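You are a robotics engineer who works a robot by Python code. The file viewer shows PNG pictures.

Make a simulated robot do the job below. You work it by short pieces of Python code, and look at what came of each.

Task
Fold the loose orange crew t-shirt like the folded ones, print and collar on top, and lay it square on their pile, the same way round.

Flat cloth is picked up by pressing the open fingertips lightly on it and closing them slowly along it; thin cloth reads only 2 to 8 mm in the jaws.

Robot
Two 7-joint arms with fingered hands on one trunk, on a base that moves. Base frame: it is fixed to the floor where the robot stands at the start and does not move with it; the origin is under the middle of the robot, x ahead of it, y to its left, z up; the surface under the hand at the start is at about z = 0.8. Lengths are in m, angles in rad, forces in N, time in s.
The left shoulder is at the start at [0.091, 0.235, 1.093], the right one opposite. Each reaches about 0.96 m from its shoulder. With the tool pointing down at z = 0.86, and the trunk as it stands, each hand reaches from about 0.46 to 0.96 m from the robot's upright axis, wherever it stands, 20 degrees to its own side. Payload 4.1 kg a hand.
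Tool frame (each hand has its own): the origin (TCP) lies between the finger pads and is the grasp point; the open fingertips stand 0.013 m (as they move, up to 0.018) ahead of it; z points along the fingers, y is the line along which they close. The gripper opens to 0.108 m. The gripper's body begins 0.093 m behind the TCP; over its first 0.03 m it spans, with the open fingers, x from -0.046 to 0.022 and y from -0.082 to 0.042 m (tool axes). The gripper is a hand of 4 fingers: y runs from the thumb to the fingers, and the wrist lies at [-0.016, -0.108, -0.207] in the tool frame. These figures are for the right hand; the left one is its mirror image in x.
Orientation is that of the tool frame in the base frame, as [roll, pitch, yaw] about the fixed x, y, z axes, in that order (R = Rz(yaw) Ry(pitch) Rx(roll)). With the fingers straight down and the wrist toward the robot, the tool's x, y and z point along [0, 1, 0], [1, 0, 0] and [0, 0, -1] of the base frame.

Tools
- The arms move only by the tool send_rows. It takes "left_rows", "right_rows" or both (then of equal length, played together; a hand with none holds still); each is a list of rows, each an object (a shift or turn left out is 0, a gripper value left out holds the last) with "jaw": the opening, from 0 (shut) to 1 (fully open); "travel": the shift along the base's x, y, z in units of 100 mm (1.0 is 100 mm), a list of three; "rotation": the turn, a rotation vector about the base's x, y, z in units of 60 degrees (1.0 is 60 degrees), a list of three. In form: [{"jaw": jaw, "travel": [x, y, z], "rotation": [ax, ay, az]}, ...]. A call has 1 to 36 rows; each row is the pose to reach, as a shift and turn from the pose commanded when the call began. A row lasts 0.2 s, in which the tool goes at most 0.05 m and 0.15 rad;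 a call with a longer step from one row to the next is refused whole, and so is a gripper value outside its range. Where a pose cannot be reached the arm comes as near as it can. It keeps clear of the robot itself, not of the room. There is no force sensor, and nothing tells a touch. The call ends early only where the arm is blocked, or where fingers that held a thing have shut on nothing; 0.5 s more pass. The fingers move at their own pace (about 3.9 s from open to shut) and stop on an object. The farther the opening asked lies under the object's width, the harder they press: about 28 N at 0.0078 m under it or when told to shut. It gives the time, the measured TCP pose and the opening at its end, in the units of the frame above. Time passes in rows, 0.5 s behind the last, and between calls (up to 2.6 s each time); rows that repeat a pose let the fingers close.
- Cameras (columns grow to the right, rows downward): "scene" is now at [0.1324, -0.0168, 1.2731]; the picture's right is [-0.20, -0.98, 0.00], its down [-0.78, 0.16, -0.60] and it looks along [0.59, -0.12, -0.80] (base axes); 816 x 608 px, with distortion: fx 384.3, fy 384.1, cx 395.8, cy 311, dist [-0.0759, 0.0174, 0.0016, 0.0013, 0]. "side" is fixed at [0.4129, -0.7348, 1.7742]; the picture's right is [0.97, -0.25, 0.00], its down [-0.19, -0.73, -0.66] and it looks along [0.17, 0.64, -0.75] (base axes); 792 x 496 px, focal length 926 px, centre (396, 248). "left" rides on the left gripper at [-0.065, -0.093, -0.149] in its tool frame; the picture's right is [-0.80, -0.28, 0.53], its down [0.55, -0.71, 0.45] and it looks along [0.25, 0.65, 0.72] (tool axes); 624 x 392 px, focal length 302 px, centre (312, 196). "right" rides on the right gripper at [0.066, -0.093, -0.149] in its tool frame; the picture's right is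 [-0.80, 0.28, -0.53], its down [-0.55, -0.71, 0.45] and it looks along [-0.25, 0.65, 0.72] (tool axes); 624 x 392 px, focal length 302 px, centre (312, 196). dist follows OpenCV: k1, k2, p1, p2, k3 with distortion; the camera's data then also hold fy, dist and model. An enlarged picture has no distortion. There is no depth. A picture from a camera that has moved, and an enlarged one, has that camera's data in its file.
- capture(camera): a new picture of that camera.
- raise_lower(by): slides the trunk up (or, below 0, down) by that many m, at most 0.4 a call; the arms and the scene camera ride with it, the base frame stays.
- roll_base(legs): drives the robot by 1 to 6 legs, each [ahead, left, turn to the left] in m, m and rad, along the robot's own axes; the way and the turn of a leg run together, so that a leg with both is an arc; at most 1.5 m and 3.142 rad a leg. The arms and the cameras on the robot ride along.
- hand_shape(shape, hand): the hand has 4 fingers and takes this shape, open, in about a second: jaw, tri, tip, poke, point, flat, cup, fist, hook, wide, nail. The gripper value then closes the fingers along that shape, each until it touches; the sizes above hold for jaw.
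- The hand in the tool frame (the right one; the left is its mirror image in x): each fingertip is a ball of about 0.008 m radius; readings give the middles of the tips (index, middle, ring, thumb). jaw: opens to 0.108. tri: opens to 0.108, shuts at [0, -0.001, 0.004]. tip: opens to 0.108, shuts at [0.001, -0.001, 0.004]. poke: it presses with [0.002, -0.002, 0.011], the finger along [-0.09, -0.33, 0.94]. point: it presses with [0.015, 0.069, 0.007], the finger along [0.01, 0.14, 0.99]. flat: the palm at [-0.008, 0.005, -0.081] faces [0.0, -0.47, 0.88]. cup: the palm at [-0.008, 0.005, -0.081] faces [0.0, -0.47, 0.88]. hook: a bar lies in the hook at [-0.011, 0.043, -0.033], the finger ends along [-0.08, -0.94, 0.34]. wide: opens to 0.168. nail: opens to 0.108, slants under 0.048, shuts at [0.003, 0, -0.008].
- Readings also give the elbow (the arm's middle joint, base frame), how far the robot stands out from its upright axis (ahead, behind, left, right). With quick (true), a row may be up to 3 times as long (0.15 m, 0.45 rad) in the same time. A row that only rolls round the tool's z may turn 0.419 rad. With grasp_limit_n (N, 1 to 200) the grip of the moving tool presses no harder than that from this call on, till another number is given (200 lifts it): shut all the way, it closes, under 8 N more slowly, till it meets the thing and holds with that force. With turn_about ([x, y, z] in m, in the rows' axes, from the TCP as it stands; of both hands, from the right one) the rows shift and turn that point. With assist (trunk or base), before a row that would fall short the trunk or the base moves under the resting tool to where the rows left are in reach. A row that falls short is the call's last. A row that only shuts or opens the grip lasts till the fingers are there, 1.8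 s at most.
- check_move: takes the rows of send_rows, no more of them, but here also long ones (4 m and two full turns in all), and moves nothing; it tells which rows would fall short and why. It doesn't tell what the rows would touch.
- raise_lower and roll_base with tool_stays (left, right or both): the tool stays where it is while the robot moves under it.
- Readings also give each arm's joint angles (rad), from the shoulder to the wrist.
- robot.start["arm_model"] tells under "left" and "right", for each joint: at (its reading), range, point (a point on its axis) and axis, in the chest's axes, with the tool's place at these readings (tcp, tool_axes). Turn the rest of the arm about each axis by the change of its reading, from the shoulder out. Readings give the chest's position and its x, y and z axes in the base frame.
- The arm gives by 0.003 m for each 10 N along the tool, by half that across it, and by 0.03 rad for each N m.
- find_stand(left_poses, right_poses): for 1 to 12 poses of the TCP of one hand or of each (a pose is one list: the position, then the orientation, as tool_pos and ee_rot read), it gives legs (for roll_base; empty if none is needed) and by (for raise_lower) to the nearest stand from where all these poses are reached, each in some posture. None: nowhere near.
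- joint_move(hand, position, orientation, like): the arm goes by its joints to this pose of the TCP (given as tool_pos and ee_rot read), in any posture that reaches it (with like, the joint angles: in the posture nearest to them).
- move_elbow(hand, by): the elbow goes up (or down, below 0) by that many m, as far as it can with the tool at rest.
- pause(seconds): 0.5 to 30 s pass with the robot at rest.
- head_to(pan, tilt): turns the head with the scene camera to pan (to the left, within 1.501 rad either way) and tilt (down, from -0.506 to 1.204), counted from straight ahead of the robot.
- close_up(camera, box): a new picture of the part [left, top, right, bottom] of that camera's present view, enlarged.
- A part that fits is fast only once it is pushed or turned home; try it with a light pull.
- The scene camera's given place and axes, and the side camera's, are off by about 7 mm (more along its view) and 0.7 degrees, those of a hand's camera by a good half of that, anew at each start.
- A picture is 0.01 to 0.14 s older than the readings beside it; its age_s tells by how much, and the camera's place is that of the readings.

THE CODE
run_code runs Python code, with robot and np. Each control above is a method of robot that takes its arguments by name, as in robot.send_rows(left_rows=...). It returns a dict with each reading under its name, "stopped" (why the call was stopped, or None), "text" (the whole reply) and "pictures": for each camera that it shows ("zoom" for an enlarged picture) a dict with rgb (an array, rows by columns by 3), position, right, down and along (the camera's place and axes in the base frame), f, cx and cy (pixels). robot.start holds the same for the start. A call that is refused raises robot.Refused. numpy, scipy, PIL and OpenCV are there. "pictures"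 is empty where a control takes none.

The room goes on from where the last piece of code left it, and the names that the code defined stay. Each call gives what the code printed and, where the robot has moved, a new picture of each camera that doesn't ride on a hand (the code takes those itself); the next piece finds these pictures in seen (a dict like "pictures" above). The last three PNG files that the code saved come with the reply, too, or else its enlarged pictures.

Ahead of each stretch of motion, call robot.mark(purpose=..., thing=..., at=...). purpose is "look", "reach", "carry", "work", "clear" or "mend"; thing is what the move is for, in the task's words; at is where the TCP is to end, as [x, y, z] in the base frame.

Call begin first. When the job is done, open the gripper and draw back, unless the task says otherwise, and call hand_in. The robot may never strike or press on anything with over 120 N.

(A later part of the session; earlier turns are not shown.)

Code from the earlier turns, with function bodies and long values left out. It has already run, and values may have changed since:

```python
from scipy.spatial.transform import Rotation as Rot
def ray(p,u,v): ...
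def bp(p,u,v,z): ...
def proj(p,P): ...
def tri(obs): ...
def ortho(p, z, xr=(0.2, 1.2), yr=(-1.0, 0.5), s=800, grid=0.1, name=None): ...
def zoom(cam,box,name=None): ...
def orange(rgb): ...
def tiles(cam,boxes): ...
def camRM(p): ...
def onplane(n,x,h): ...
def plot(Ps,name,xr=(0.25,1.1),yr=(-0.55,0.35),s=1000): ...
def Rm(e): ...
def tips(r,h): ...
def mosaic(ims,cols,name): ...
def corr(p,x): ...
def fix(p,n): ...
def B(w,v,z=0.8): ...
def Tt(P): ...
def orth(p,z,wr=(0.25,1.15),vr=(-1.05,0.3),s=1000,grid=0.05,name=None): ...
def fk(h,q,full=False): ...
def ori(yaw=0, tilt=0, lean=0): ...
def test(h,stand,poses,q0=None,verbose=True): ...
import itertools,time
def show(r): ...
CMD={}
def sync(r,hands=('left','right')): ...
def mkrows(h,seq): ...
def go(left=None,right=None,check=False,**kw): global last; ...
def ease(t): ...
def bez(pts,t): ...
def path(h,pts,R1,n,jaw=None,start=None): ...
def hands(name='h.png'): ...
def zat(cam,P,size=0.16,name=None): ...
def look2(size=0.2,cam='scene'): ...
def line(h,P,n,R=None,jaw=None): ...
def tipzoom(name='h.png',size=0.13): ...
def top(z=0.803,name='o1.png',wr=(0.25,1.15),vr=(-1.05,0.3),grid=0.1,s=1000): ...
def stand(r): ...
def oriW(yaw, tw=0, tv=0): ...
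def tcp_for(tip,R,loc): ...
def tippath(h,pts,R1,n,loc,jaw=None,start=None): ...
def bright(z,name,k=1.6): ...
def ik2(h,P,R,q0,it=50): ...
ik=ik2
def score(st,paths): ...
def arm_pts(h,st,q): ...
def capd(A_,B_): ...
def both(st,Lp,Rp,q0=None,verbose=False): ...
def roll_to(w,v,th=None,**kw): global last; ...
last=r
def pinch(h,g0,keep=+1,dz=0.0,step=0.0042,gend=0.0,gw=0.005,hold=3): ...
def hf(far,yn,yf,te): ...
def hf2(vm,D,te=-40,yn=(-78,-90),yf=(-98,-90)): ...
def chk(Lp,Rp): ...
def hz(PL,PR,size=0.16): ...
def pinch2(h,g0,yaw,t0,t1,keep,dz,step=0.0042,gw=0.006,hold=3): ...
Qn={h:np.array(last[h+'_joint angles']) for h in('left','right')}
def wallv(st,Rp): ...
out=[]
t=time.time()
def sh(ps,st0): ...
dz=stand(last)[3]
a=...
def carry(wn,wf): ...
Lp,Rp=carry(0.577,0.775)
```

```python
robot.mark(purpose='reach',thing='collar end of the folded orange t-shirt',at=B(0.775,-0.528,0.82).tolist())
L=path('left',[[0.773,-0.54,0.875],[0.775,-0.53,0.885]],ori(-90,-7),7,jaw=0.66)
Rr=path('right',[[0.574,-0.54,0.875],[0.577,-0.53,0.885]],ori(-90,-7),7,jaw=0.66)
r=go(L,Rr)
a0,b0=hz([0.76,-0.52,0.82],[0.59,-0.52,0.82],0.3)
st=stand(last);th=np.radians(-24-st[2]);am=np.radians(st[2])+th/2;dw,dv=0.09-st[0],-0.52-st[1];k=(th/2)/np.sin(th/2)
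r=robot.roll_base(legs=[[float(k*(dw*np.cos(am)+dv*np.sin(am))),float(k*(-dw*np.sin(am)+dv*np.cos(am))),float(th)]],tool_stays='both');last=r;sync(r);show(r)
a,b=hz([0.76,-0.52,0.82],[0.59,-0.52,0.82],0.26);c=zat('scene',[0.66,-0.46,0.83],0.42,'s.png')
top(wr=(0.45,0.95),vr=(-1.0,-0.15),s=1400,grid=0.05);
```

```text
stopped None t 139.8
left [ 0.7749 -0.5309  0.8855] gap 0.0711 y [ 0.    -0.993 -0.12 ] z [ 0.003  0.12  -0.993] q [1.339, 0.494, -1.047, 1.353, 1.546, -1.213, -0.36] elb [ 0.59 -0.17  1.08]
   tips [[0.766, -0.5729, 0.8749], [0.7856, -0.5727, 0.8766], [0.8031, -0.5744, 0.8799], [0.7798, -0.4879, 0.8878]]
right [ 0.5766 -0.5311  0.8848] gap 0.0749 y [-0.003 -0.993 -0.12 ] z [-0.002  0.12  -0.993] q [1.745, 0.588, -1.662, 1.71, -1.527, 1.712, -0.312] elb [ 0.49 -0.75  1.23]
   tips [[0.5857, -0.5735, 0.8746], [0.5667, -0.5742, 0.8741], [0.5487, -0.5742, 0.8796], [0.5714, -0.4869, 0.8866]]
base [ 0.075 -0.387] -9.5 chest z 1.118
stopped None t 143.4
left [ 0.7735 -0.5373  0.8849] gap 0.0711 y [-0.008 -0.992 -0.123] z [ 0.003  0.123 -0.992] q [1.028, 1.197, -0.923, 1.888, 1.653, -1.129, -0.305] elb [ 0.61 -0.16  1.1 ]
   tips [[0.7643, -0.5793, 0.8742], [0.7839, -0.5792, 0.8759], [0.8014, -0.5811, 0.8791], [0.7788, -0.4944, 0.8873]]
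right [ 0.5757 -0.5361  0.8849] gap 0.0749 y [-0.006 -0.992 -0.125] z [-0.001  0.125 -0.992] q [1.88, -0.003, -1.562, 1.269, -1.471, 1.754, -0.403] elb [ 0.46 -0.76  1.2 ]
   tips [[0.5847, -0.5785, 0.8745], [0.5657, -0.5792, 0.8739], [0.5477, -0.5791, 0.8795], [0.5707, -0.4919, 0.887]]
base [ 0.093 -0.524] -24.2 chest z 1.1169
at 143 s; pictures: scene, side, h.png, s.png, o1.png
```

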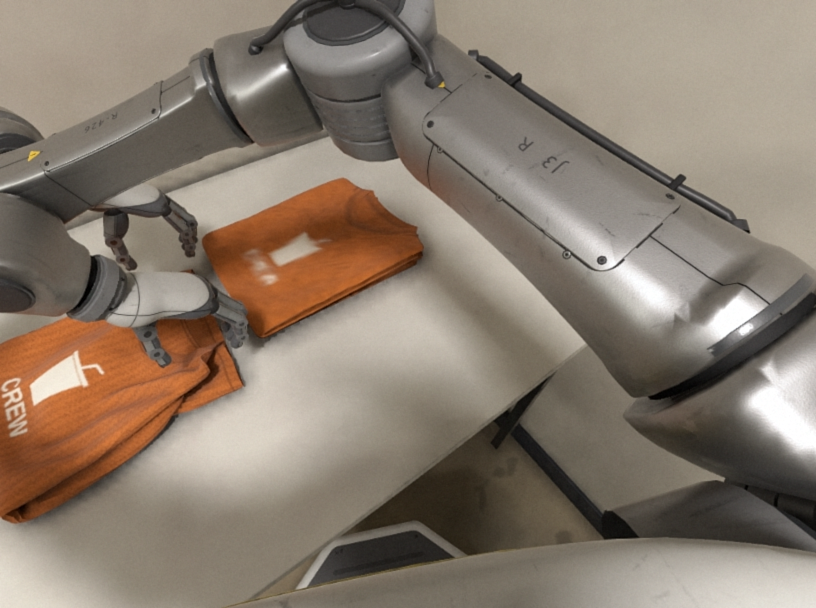

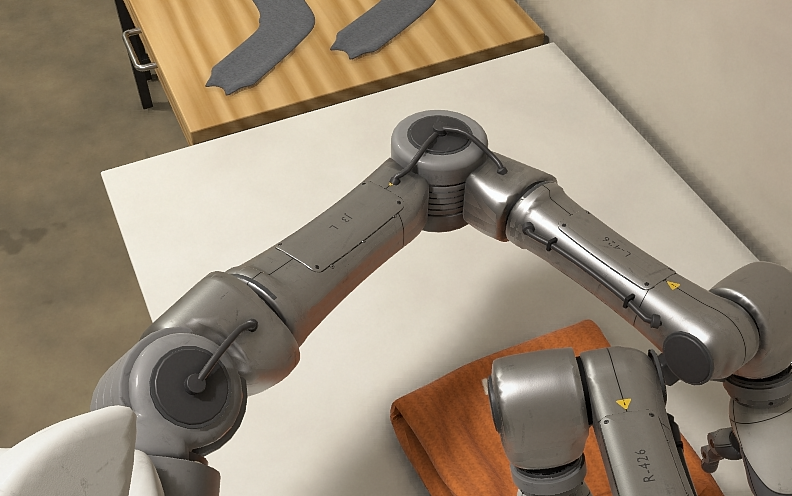

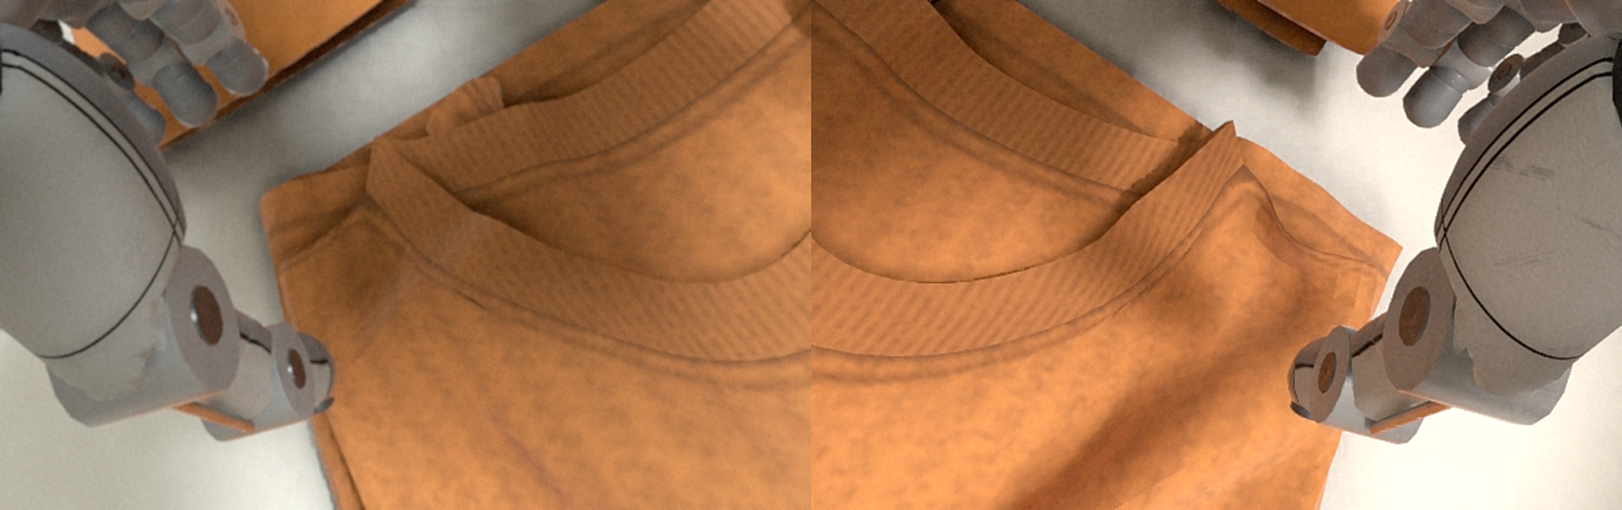

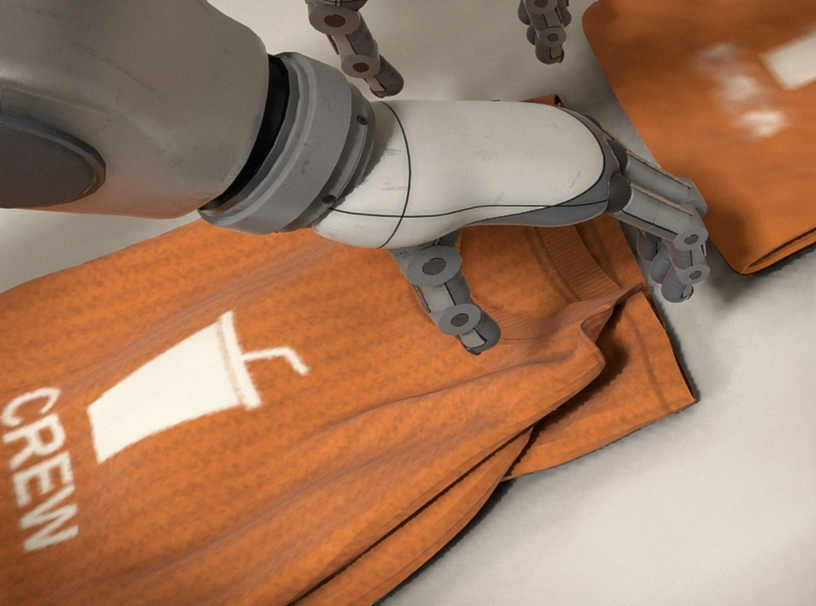

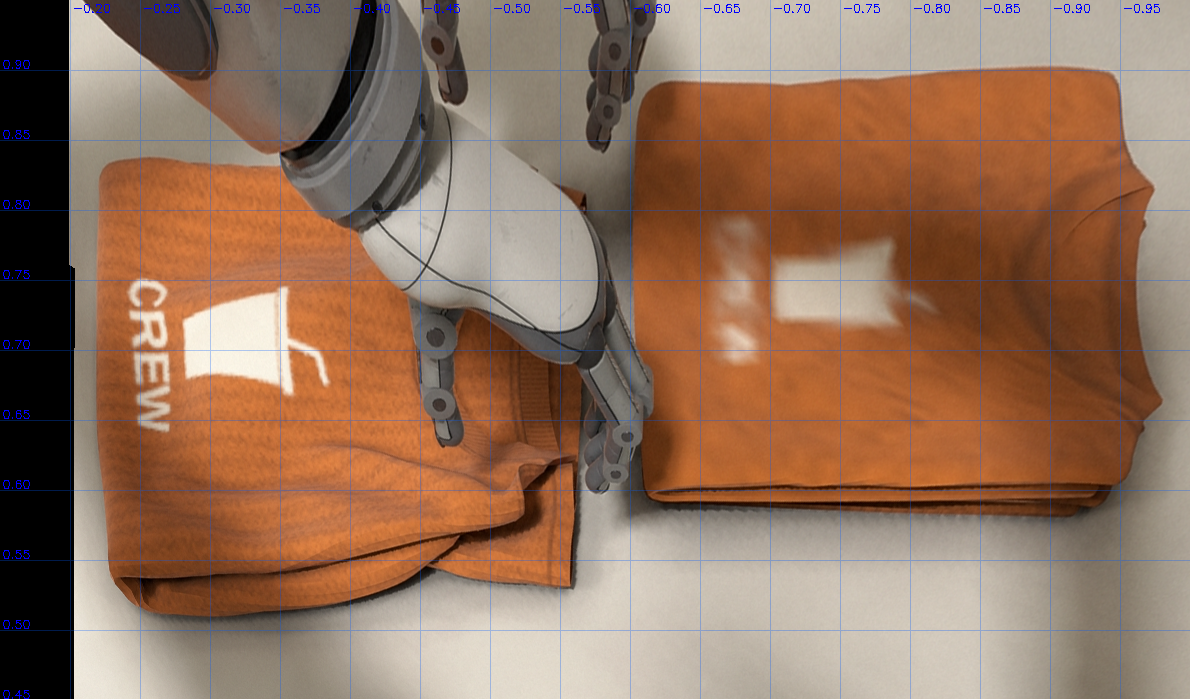

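```python
H=lambda u,v,rt=False:((u-(811 if rt else 0))/1.3,v/1.3)
for nm,A_,B_ in [('near shoulder corner',(b,*H(1372,268,1)),(c,603,365)),('near tip',(b,*H(1231,121,1)),(c,645,284)),('near junction',(b,*H(1245,166,1)),(c,612,306)),('near hem corner',(b,*H(1402,247,1)),(c,695,401)),('near sh dip',(b,*H(1285,243,1)),(c,582,328))]:
    Xp,e=tri([A_,B_]);print(nm,np.round(Tt(Xp),3),e)
for nm,(u,v) in dict(hemcorner=(261,197),hem_mid=(400,128),shcorner=(277,265),junction=(364,203),tip=(373,146)).items(): print('far',nm,[np.round(Tt(bp(a,*H(u,v),z)),3).tolist() for z in(0.805,0.82,0.835)])
print('near hem',[np.round(Tt(bp(b,*H(u,v,1),0.805)),3).tolist() for u,v in((1402,247),(1300,172),(1130,75))])
sdd=zat('side',[0.66,-0.3,0.84],0.4,'z2.png');c2=zat('scene',[0.66,-0.33,0.84],0.3,'z1.png')
```

```text
near shoulder corner [ 0.551 -0.531  0.848] [array([-0.5,  6.6]), array([ 3.5, -4. ])]
near tip [ 0.608 -0.563  0.821] [array([-0. ,  0.7]), array([ 0.3, -0.4])]
near junction [ 0.598 -0.545  0.831] [array([-0.6,  6.3]), array([ 2.9, -4. ])]
near hem corner [ 0.525 -0.559  0.812] [array([-0.1,  2.3]), array([ 1.3, -1.7])]
near sh dip [ 0.58  -0.527  0.846] [array([-0.1,  1.2]), array([ 0.6, -0.6])]
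far hemcorner [[0.803, -0.574, 0.805], [0.797, -0.567, 0.82], [0.791, -0.56, 0.835]]
far hem_mid [[0.741, -0.567, 0.805], [0.739, -0.561, 0.82], [0.737, -0.554, 0.835]]
far shcorner [[0.808, -0.547, 0.805], [0.802, -0.542, 0.82], [0.795, -0.537, 0.835]]
far junction [[0.767, -0.55, 0.805], [0.763, -0.545, 0.82], [0.759, -0.539, 0.835]]
far tip [[0.754, -0.567, 0.805], [0.751, -0.561, 0.82], [0.748, -0.554, 0.835]]
near hem [[0.522, -0.563, 0.805], [0.573, -0.568, 0.805], [0.645, -0.566, 0.805]]
at 143 s; pictures: z2.png, z1.png
```

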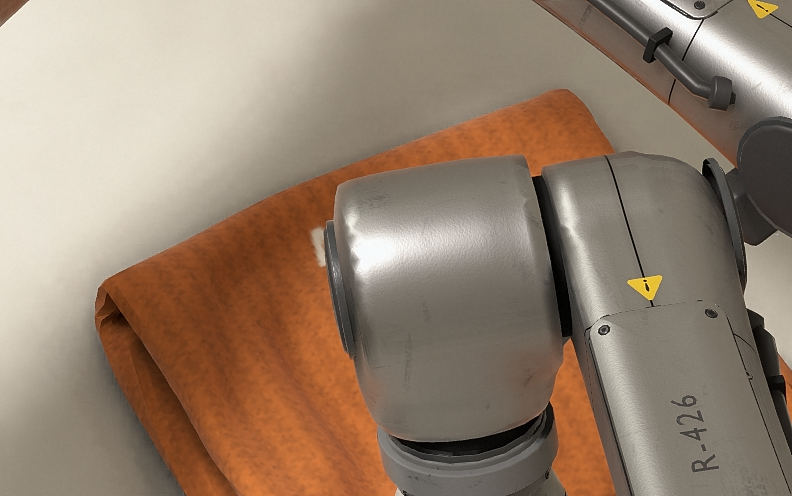

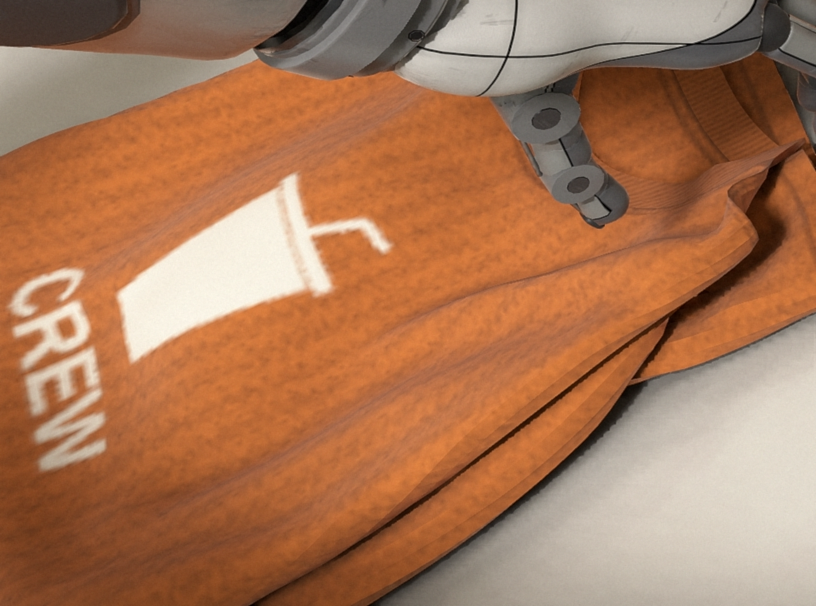

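```python
fL=np.mean(last['left_fingertips'][:2],0);fR=np.mean(last['right_fingertips'][:2],0);print(fL,fR)
RL=ori(-90,-8);RR=ori(-90,-8.5)
PL=tcp_for([0.777,-0.5765,0.8075],RL,fL);PR=tcp_for([0.573,-0.575,0.8070],RR,fR);print(PL,PR)
L=path('left',[PL+[0,0,0.04],PL],RL,8);Rr=path('right',[PR+[0,0,0.04],PR],RR,8)
c=go(L,Rr,check=True)
if 'every row is in reach' in c['text']:
    r=go(L,Rr);print(r['left_fingertips'],r['right_fingertips'])
    a,b=hz(PL,PR,0.18);c=zat('scene',PR,0.22,'s.png')
```

```text
[0.0009 0.0428 0.0046] [-0.0003   0.0437   0.00525]
[ 0.7761     -0.53475672  0.81801184] [ 0.5733     -0.53255601  0.8186516 ]
every row is in reach
left fingertips at the last pose, as now bent (base frame): [[0.855, -0.438, 0.807], [0.873, -0.435, 0.808], [0.891, -0.434, 0.812], [0.854, -0.352, 0.821]]
right fingertips at the last pose, as now bent (base frame): [[0.672, -0.468, 0.807], [0.653, -0.472, 0.807], [0.636, -0.476, 0.812], [0.643, -0.386, 0.822]]
stopped None t 145.4
left [ 0.7759 -0.535   0.8193] gap 0.0711 y [ 0.001 -0.991 -0.135] z [ 0.002  0.135 -0.991] q [0.942, 1.145, -0.969, 1.852, 1.555, -1.058, -0.326] elb [ 0.6  -0.17  1.07]
   tips [[0.7679, -0.577, 0.8093], [0.7866, -0.5767, 0.8098], [0.8041, -0.5784, 0.813], [0.7805, -0.4911, 0.8225]]
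right [ 0.5729 -0.5325  0.8197] gap 0.0722 y [ 0.003 -0.989 -0.149] z [-0.     0.149 -0.989] q [1.789, -0.054, -1.63, 1.248, -1.534, 1.667, -0.38] elb [ 0.46 -0.75  1.16]
   tips [[0.5815, -0.575, 0.8076], [0.5628, -0.575, 0.8094], [0.5452, -0.5756, 0.8132], [0.5677, -0.4894, 0.8236]]
base [ 0.093 -0.524] -24.2 chest z 1.117
[[-0.008, 0.043, 0.0042], [0.0107, 0.0426, 0.0038], [0.0282, 0.0439, 0.0004], [0.0047, -0.0439, 0.0028]] [[0.0085, 0.0438, 0.0056], [-0.0102, 0.0435, 0.0039], [-0.0278, 0.0435, 0.0], [-0.0051, -0.0432, 0.0026]]
at 145 s; pictures: scene, side, h.png, s.png
```

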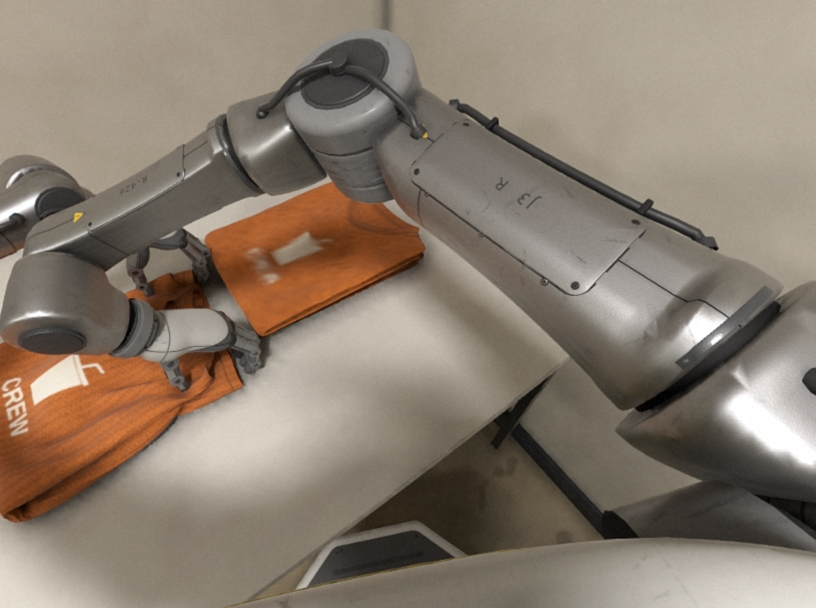

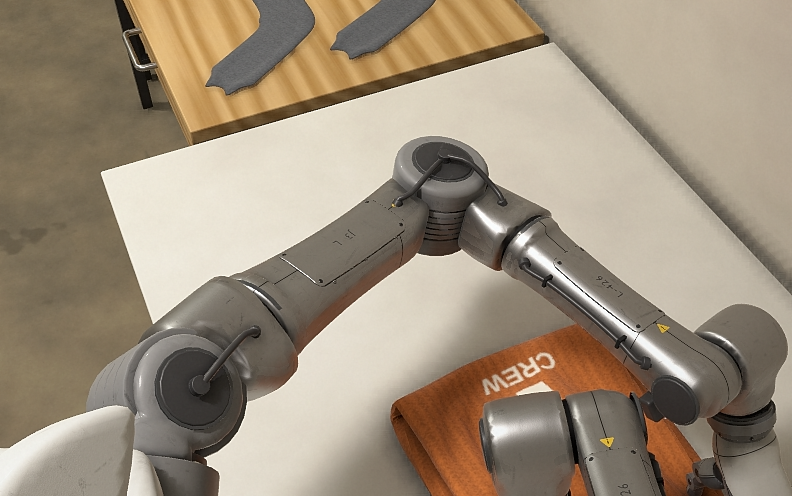

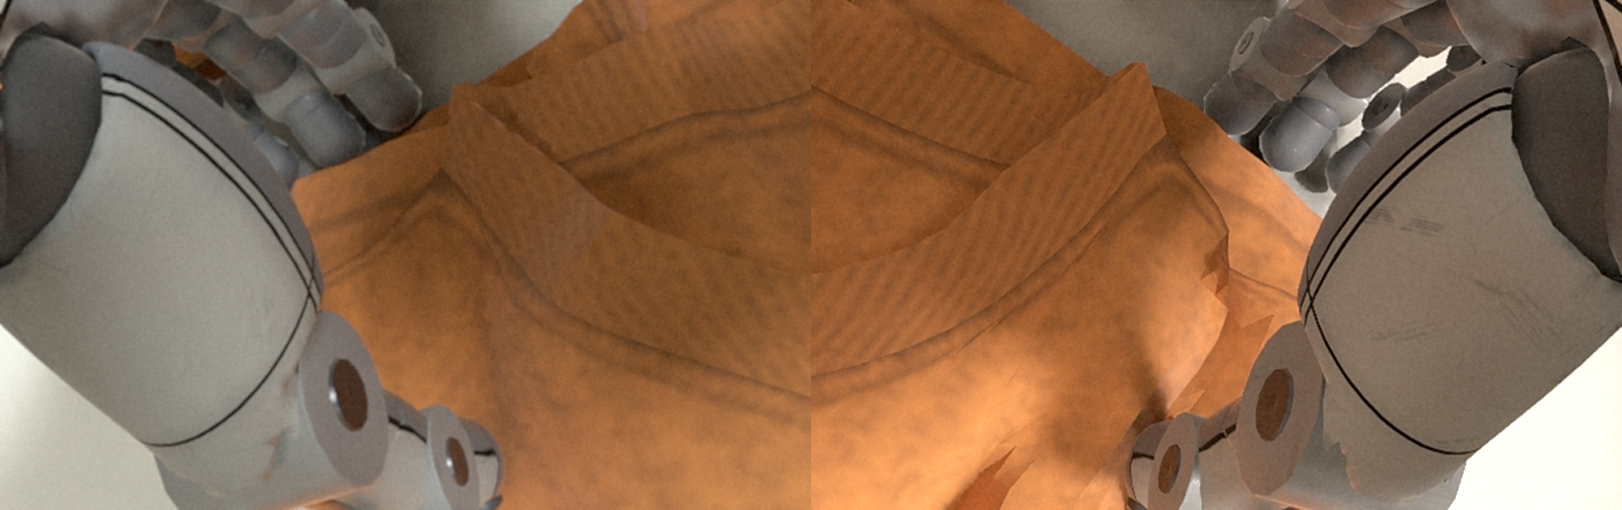

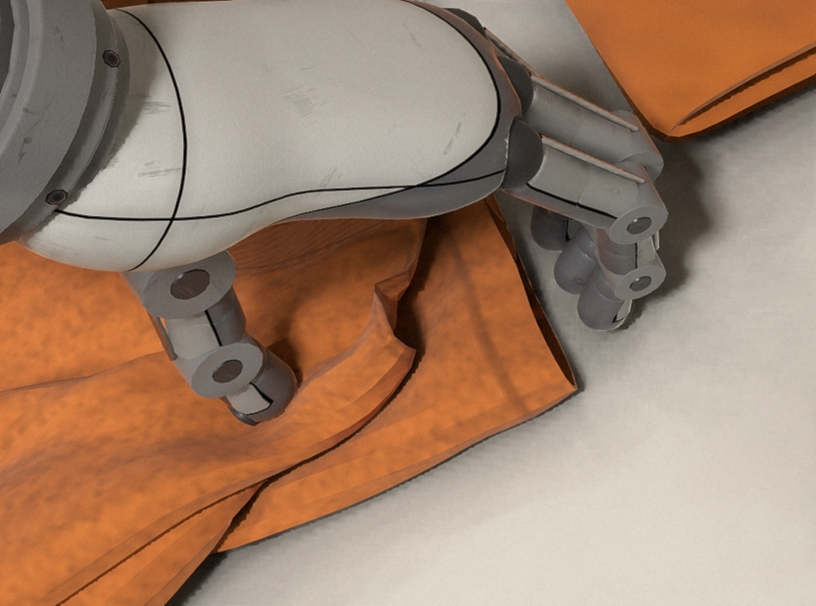

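```python
def pinch3(h,g0,zt,zf,gw=0.014,step=0.0045,hold=3):
    P,R=CMD[h];th0=P+R@np.array([0,-(g0/2+0.008),0.003]);out=[]
    n=int(np.ceil((g0-0.014)/step));gs=[None,None]+list(np.linspace(g0,0.014,n+1)[1:])+[0.0]*hold;gp=g0
    for g in gs:
        if g is not None: gp=max(g,gp-0.0052,gw)
        s=gp+0.016;t=max(-20,-np.degrees(np.arcsin((zt-zf-0.001)/s)));Rn=ori(-90,t)
        Pn=np.array([P[0],th0[1],0])-Rn@np.array([0,-s/2,0.003]);Pn[2]=zf-(Rn@np.array([0,s/2,0.004]))[2]
        out.append((Pn,Rn,None if g is None else g/0.108))
    return out
L=pinch3('left',0.0713,0.8165,0.8068);Rr=pinch3('right',0.0713,0.8180,0.8065)
print([(np.round(p,4).tolist(),round(np.degrees(np.arcsin(R[2,1])),1)) for p,R,j in L[::3]])
c=go(L,Rr,check=True)
if 'every row is in reach' in c['text']:
    r=go(L,Rr,grasp_limit_n=12);print(r['left_fingertips'],r['right_fingertips'])
    a,b=hz(CMD['left'][0],CMD['right'][0],0.2);c=zat('scene',CMD['right'][0],0.22);d=zat('scene',CMD['left'][0],0.22);mosaic([c['rgb'],d['rgb']],2,'s.png')
```

```text
[([0.7761, -0.5348, 0.8151], np.float64(-5.7)), ([0.7761, -0.5304, 0.8151], np.float64(-6.4)), ([0.7761, -0.5239, 0.8151], np.float64(-7.7)), ([0.7761, -0.5173, 0.8151], np.float64(-9.6)), ([0.7761, -0.5107, 0.815], np.float64(-13.0)), ([0.7761, -0.5063, 0.815], np.float64(-16.9))]
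every row is in reach
left fingertips at the last pose, as now bent (base frame): [[0.85, -0.408, 0.799], [0.868, -0.405, 0.799], [0.886, -0.404, 0.802], [0.849, -0.324, 0.825]]
right fingertips at the last pose, as now bent (base frame): [[0.667, -0.437, 0.796], [0.648, -0.441, 0.796], [0.63, -0.445, 0.8], [0.639, -0.36, 0.827]]
stopped None t 149.8
left [ 0.7763 -0.5073  0.8163] gap 0.019 y [ 0.003 -0.958 -0.286] z [-0.001  0.286 -0.958] q [0.986, 1.148, -1.018, 1.847, 1.522, -1.182, -0.291] elb [ 0.61 -0.17  1.08]
   tips [[0.7688, -0.521, 0.8088], [0.7857, -0.5217, 0.8078], [0.805, -0.5204, 0.8113], [0.7754, -0.4984, 0.8175]]
right [ 0.5733 -0.5047  0.817 ] gap 0.0141 y [-0.001 -0.94  -0.341] z [ 0.003  0.341 -0.94 ] q [1.73, -0.005, -1.569, 1.293, -1.539, 1.543, -0.374] elb [ 0.46 -0.78  1.15]
   tips [[0.5831, -0.5172, 0.8084], [0.5631, -0.5171, 0.8076], [0.545, -0.5174, 0.8118], [0.5743, -0.4955, 0.8172]]
base [ 0.093 -0.524] -24.2 chest z 1.1169
[[-0.0076, 0.0153, 0.0033], [0.0093, 0.0163, 0.004], [0.0286, 0.0141, 0.001], [-0.0009, -0.0088, 0.0014]] [[0.0098, 0.0147, 0.0038], [-0.0102, 0.0149, 0.0046], [-0.0283, 0.0138, 0.0005], [0.001, -0.0087, 0.0029]]
at 150 s; pictures: scene, side, h.png, s.png
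```

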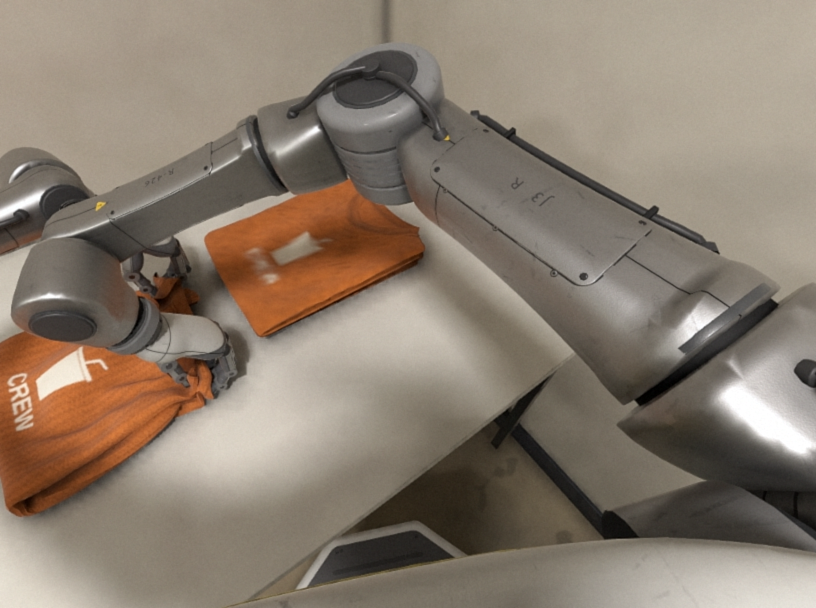

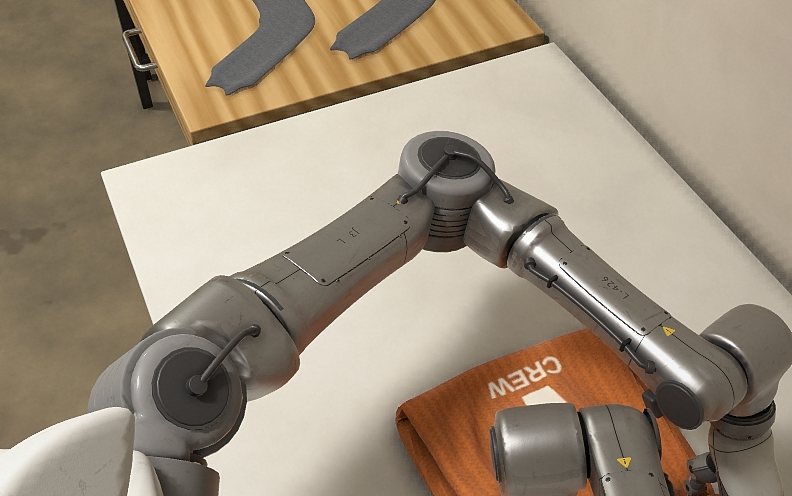

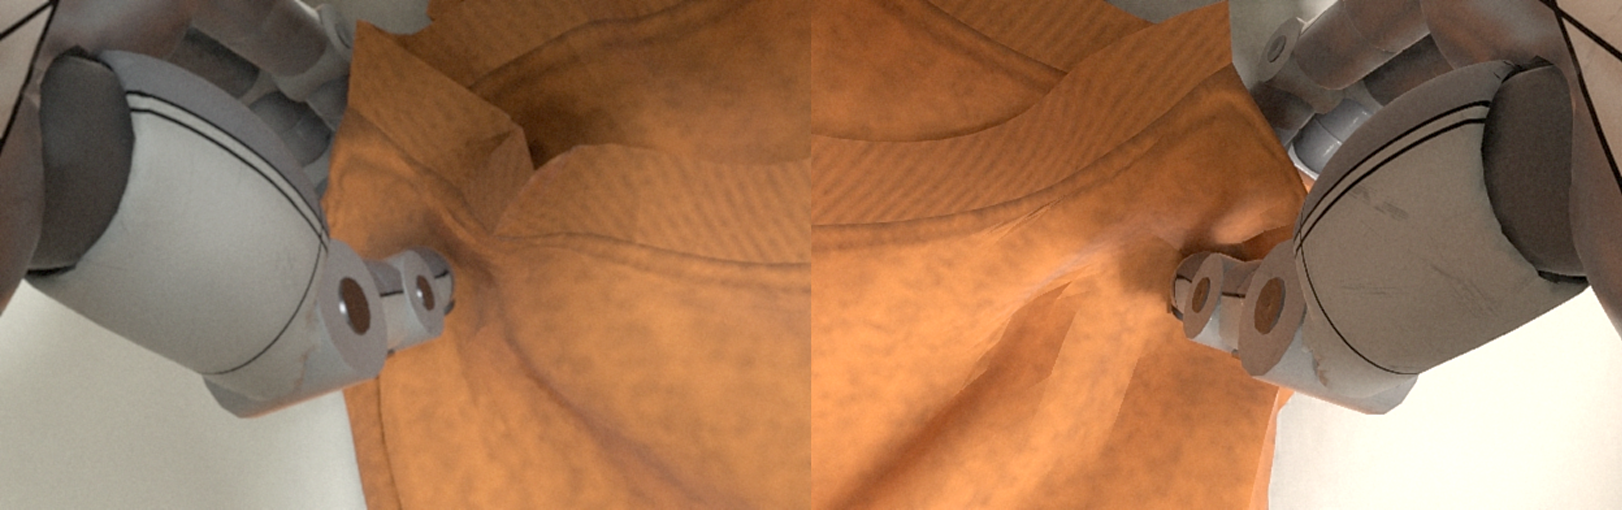

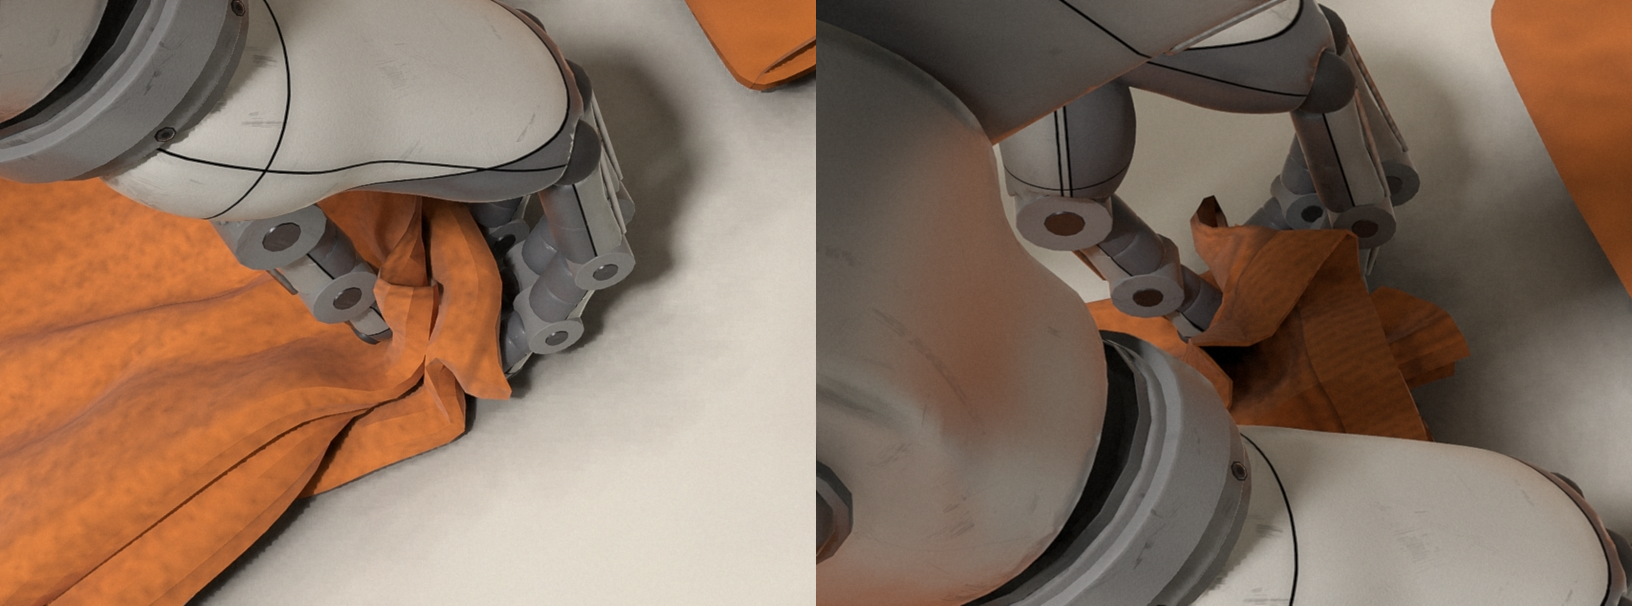

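```python
robot.mark(purpose='carry',thing='folded orange t-shirt (onto the pile)',at=B(0.828,-0.875,0.865).tolist())
L=path('left',[[0.778,-0.505,0.88],[0.786,-0.512,0.94]],ori(-90,-17),7)
Rr=path('right',[[0.575,-0.503,0.88],[0.583,-0.510,0.94]],ori(-90,-18),7)
r=go(L,Rr);print(r['left_fingertips'],r['right_fingertips'])
a,b=hz(CMD['left'][0],CMD['right'][0],0.3);c=zat('scene',[0.62,-0.45,0.88],0.4,'s.png')
```

```text
stopped None t 152.5
left [ 0.7854 -0.5135  0.9397] gap 0.0148 y [ 0.003 -0.955 -0.296] z [-0.004  0.296 -0.955] q [1.178, 1.194, -0.946, 1.827, 1.696, -1.368, -0.271] elb [ 0.62 -0.18  1.14]
   tips [[0.7763, -0.5262, 0.9328], [0.7954, -0.527, 0.9313], [0.8131, -0.5246, 0.9352], [0.7845, -0.5051, 0.9418]]
right [ 0.5829 -0.512   0.9399] gap 0.0087 y [-0.003 -0.951 -0.31 ] z [-0.002  0.31  -0.951] q [1.897, 0.08, -1.443, 1.293, -1.412, 1.705, -0.44] elb [ 0.45 -0.78  1.23]
   tips [[0.5908, -0.5227, 0.9324], [0.5725, -0.5232, 0.932], [0.5552, -0.5218, 0.9361], [0.5839, -0.5028, 0.9398]]
base [ 0.093 -0.524] -24.2 chest z 1.1167
[[-0.0091, 0.0142, 0.0029], [0.01, 0.0154, 0.004], [0.0277, 0.012, 0.0009], [-0.0009, -0.0086, 0.0005]] [[0.008, 0.0125, 0.0038], [-0.0103, 0.0131, 0.0041], [-0.0276, 0.0106, 0.0006], [0.001, -0.0087, 0.0029]]
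at 152 s; pictures: scene, side, h.png, s.png
```

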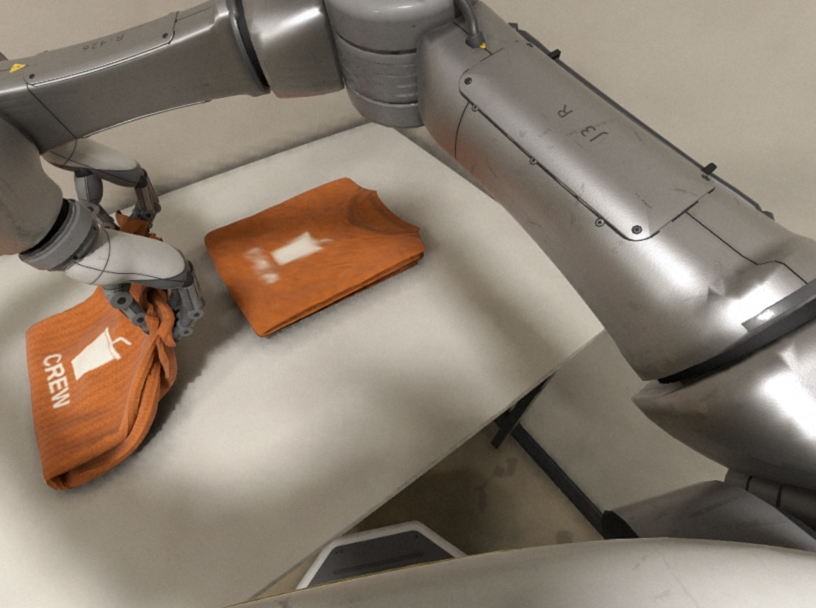

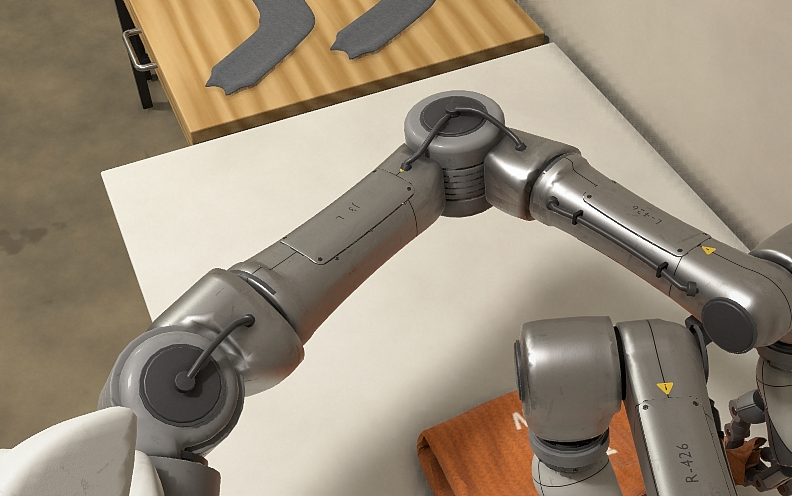

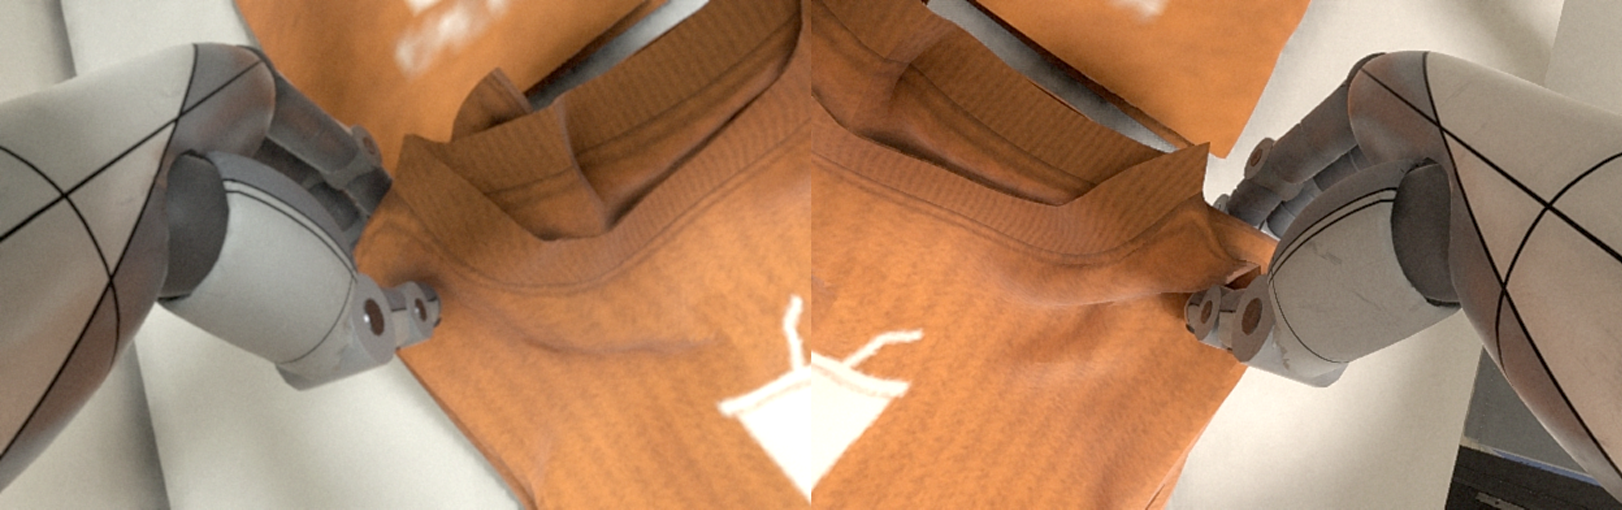

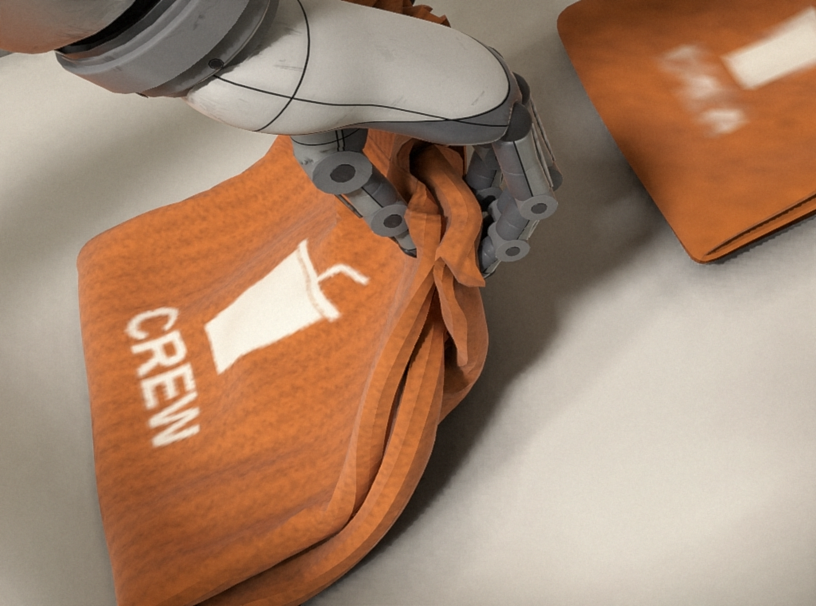

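```python
c=zat('scene',[0.56,-0.50,0.90],0.2,'z1.png');d=zat('scene',[0.76,-0.52,0.94],0.22,'z2.png')
pl=fix(robot.capture(camera='left')['pictures']['left'],'left');pr=fix(robot.capture(camera='right')['pictures']['right'],'right');bright({'rgb':np.hstack([pl['rgb'],pr['rgb']])},'h.png',1.3)
```

```text
at 152 s; pictures: z1.png, z2.png, h.png
```

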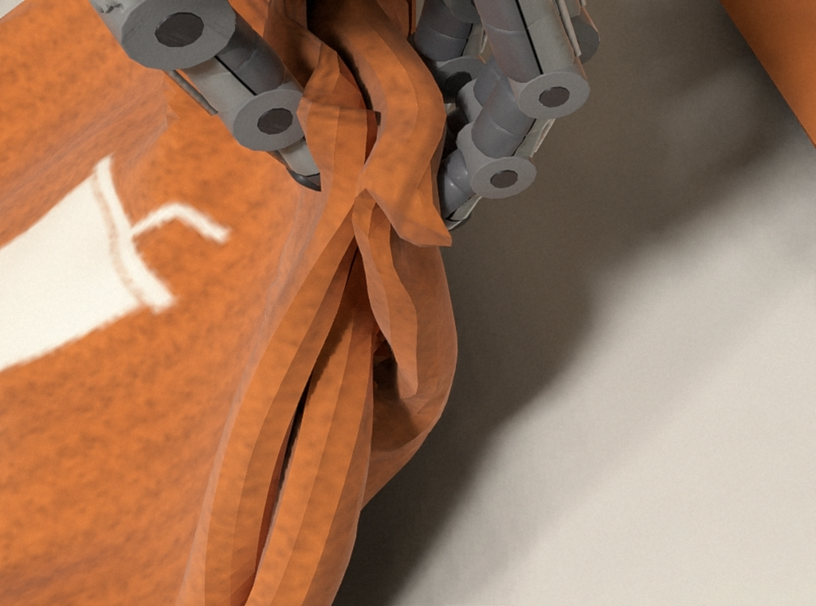

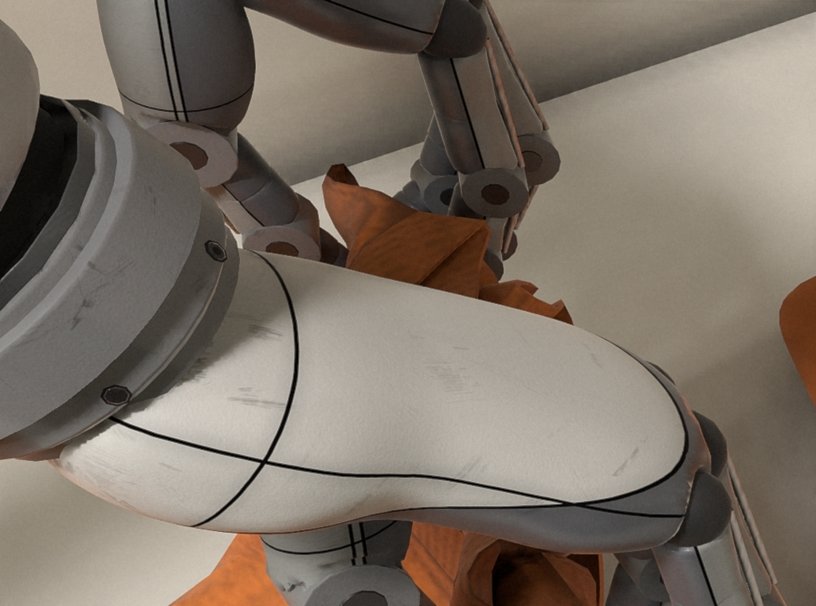

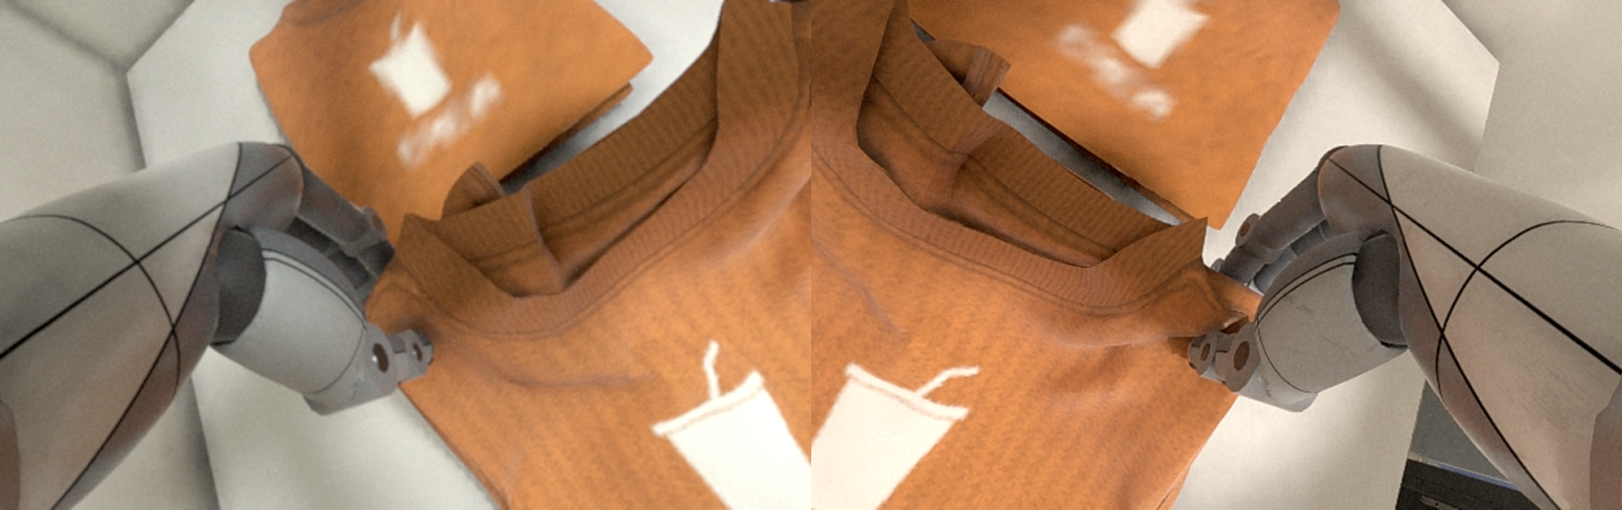

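```python
print(CMD)
show(last)
```

```text
{'left': (array([ 0.786, -0.512,  0.94 ]), array([[ 1.00000000e+00,  2.12342312e-16, -6.49195597e-17],
       [ 2.22044605e-16, -9.56304756e-01,  2.92371705e-01],
       [ 0.00000000e+00, -2.92371705e-01, -9.56304756e-01]])), 'right': (array([ 0.583, -0.51 ,  0.94 ]), array([[ 1.00000000e+00,  2.11176968e-16, -6.86155564e-17],
       [ 2.22044605e-16, -9.51056516e-01,  3.09016994e-01],
       [ 0.00000000e+00, -3.09016994e-01, -9.51056516e-01]]))}
stopped None t 152.5
left [ 0.7854 -0.5135  0.9397] gap 0.0148 y [ 0.003 -0.955 -0.296] z [-0.004  0.296 -0.955] q [1.178, 1.194, -0.946, 1.827, 1.696, -1.368, -0.271] elb [ 0.62 -0.18  1.14]
   tips [[0.7763, -0.5262, 0.9328], [0.7954, -0.527, 0.9313], [0.8131, -0.5246, 0.9352], [0.7845, -0.5051, 0.9418]]
right [ 0.5829 -0.512   0.9399] gap 0.0087 y [-0.003 -0.951 -0.31 ] z [-0.002  0.31  -0.951] q [1.897, 0.08, -1.443, 1.293, -1.412, 1.705, -0.44] elb [ 0.45 -0.78  1.23]
   tips [[0.5908, -0.5227, 0.9324], [0.5725, -0.5232, 0.932], [0.5552, -0.5218, 0.9361], [0.5839, -0.5028, 0.9398]]
base [ 0.093 -0.524] -24.2 chest z 1.1167
at 152 s; pictures: none, as the robot has not moved
```

```python
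a=zat('side',(0.68,-0.55,0.88),0.9,'s1.png')
b=zat('scene',(0.68,-0.5,0.87),0.9,'s2.png')
hz((0.78,-0.5,0.9),(0.58,-0.5,0.9),0.3)
```

```text
at 152 s; pictures: s1.png, s2.png, h.png
```

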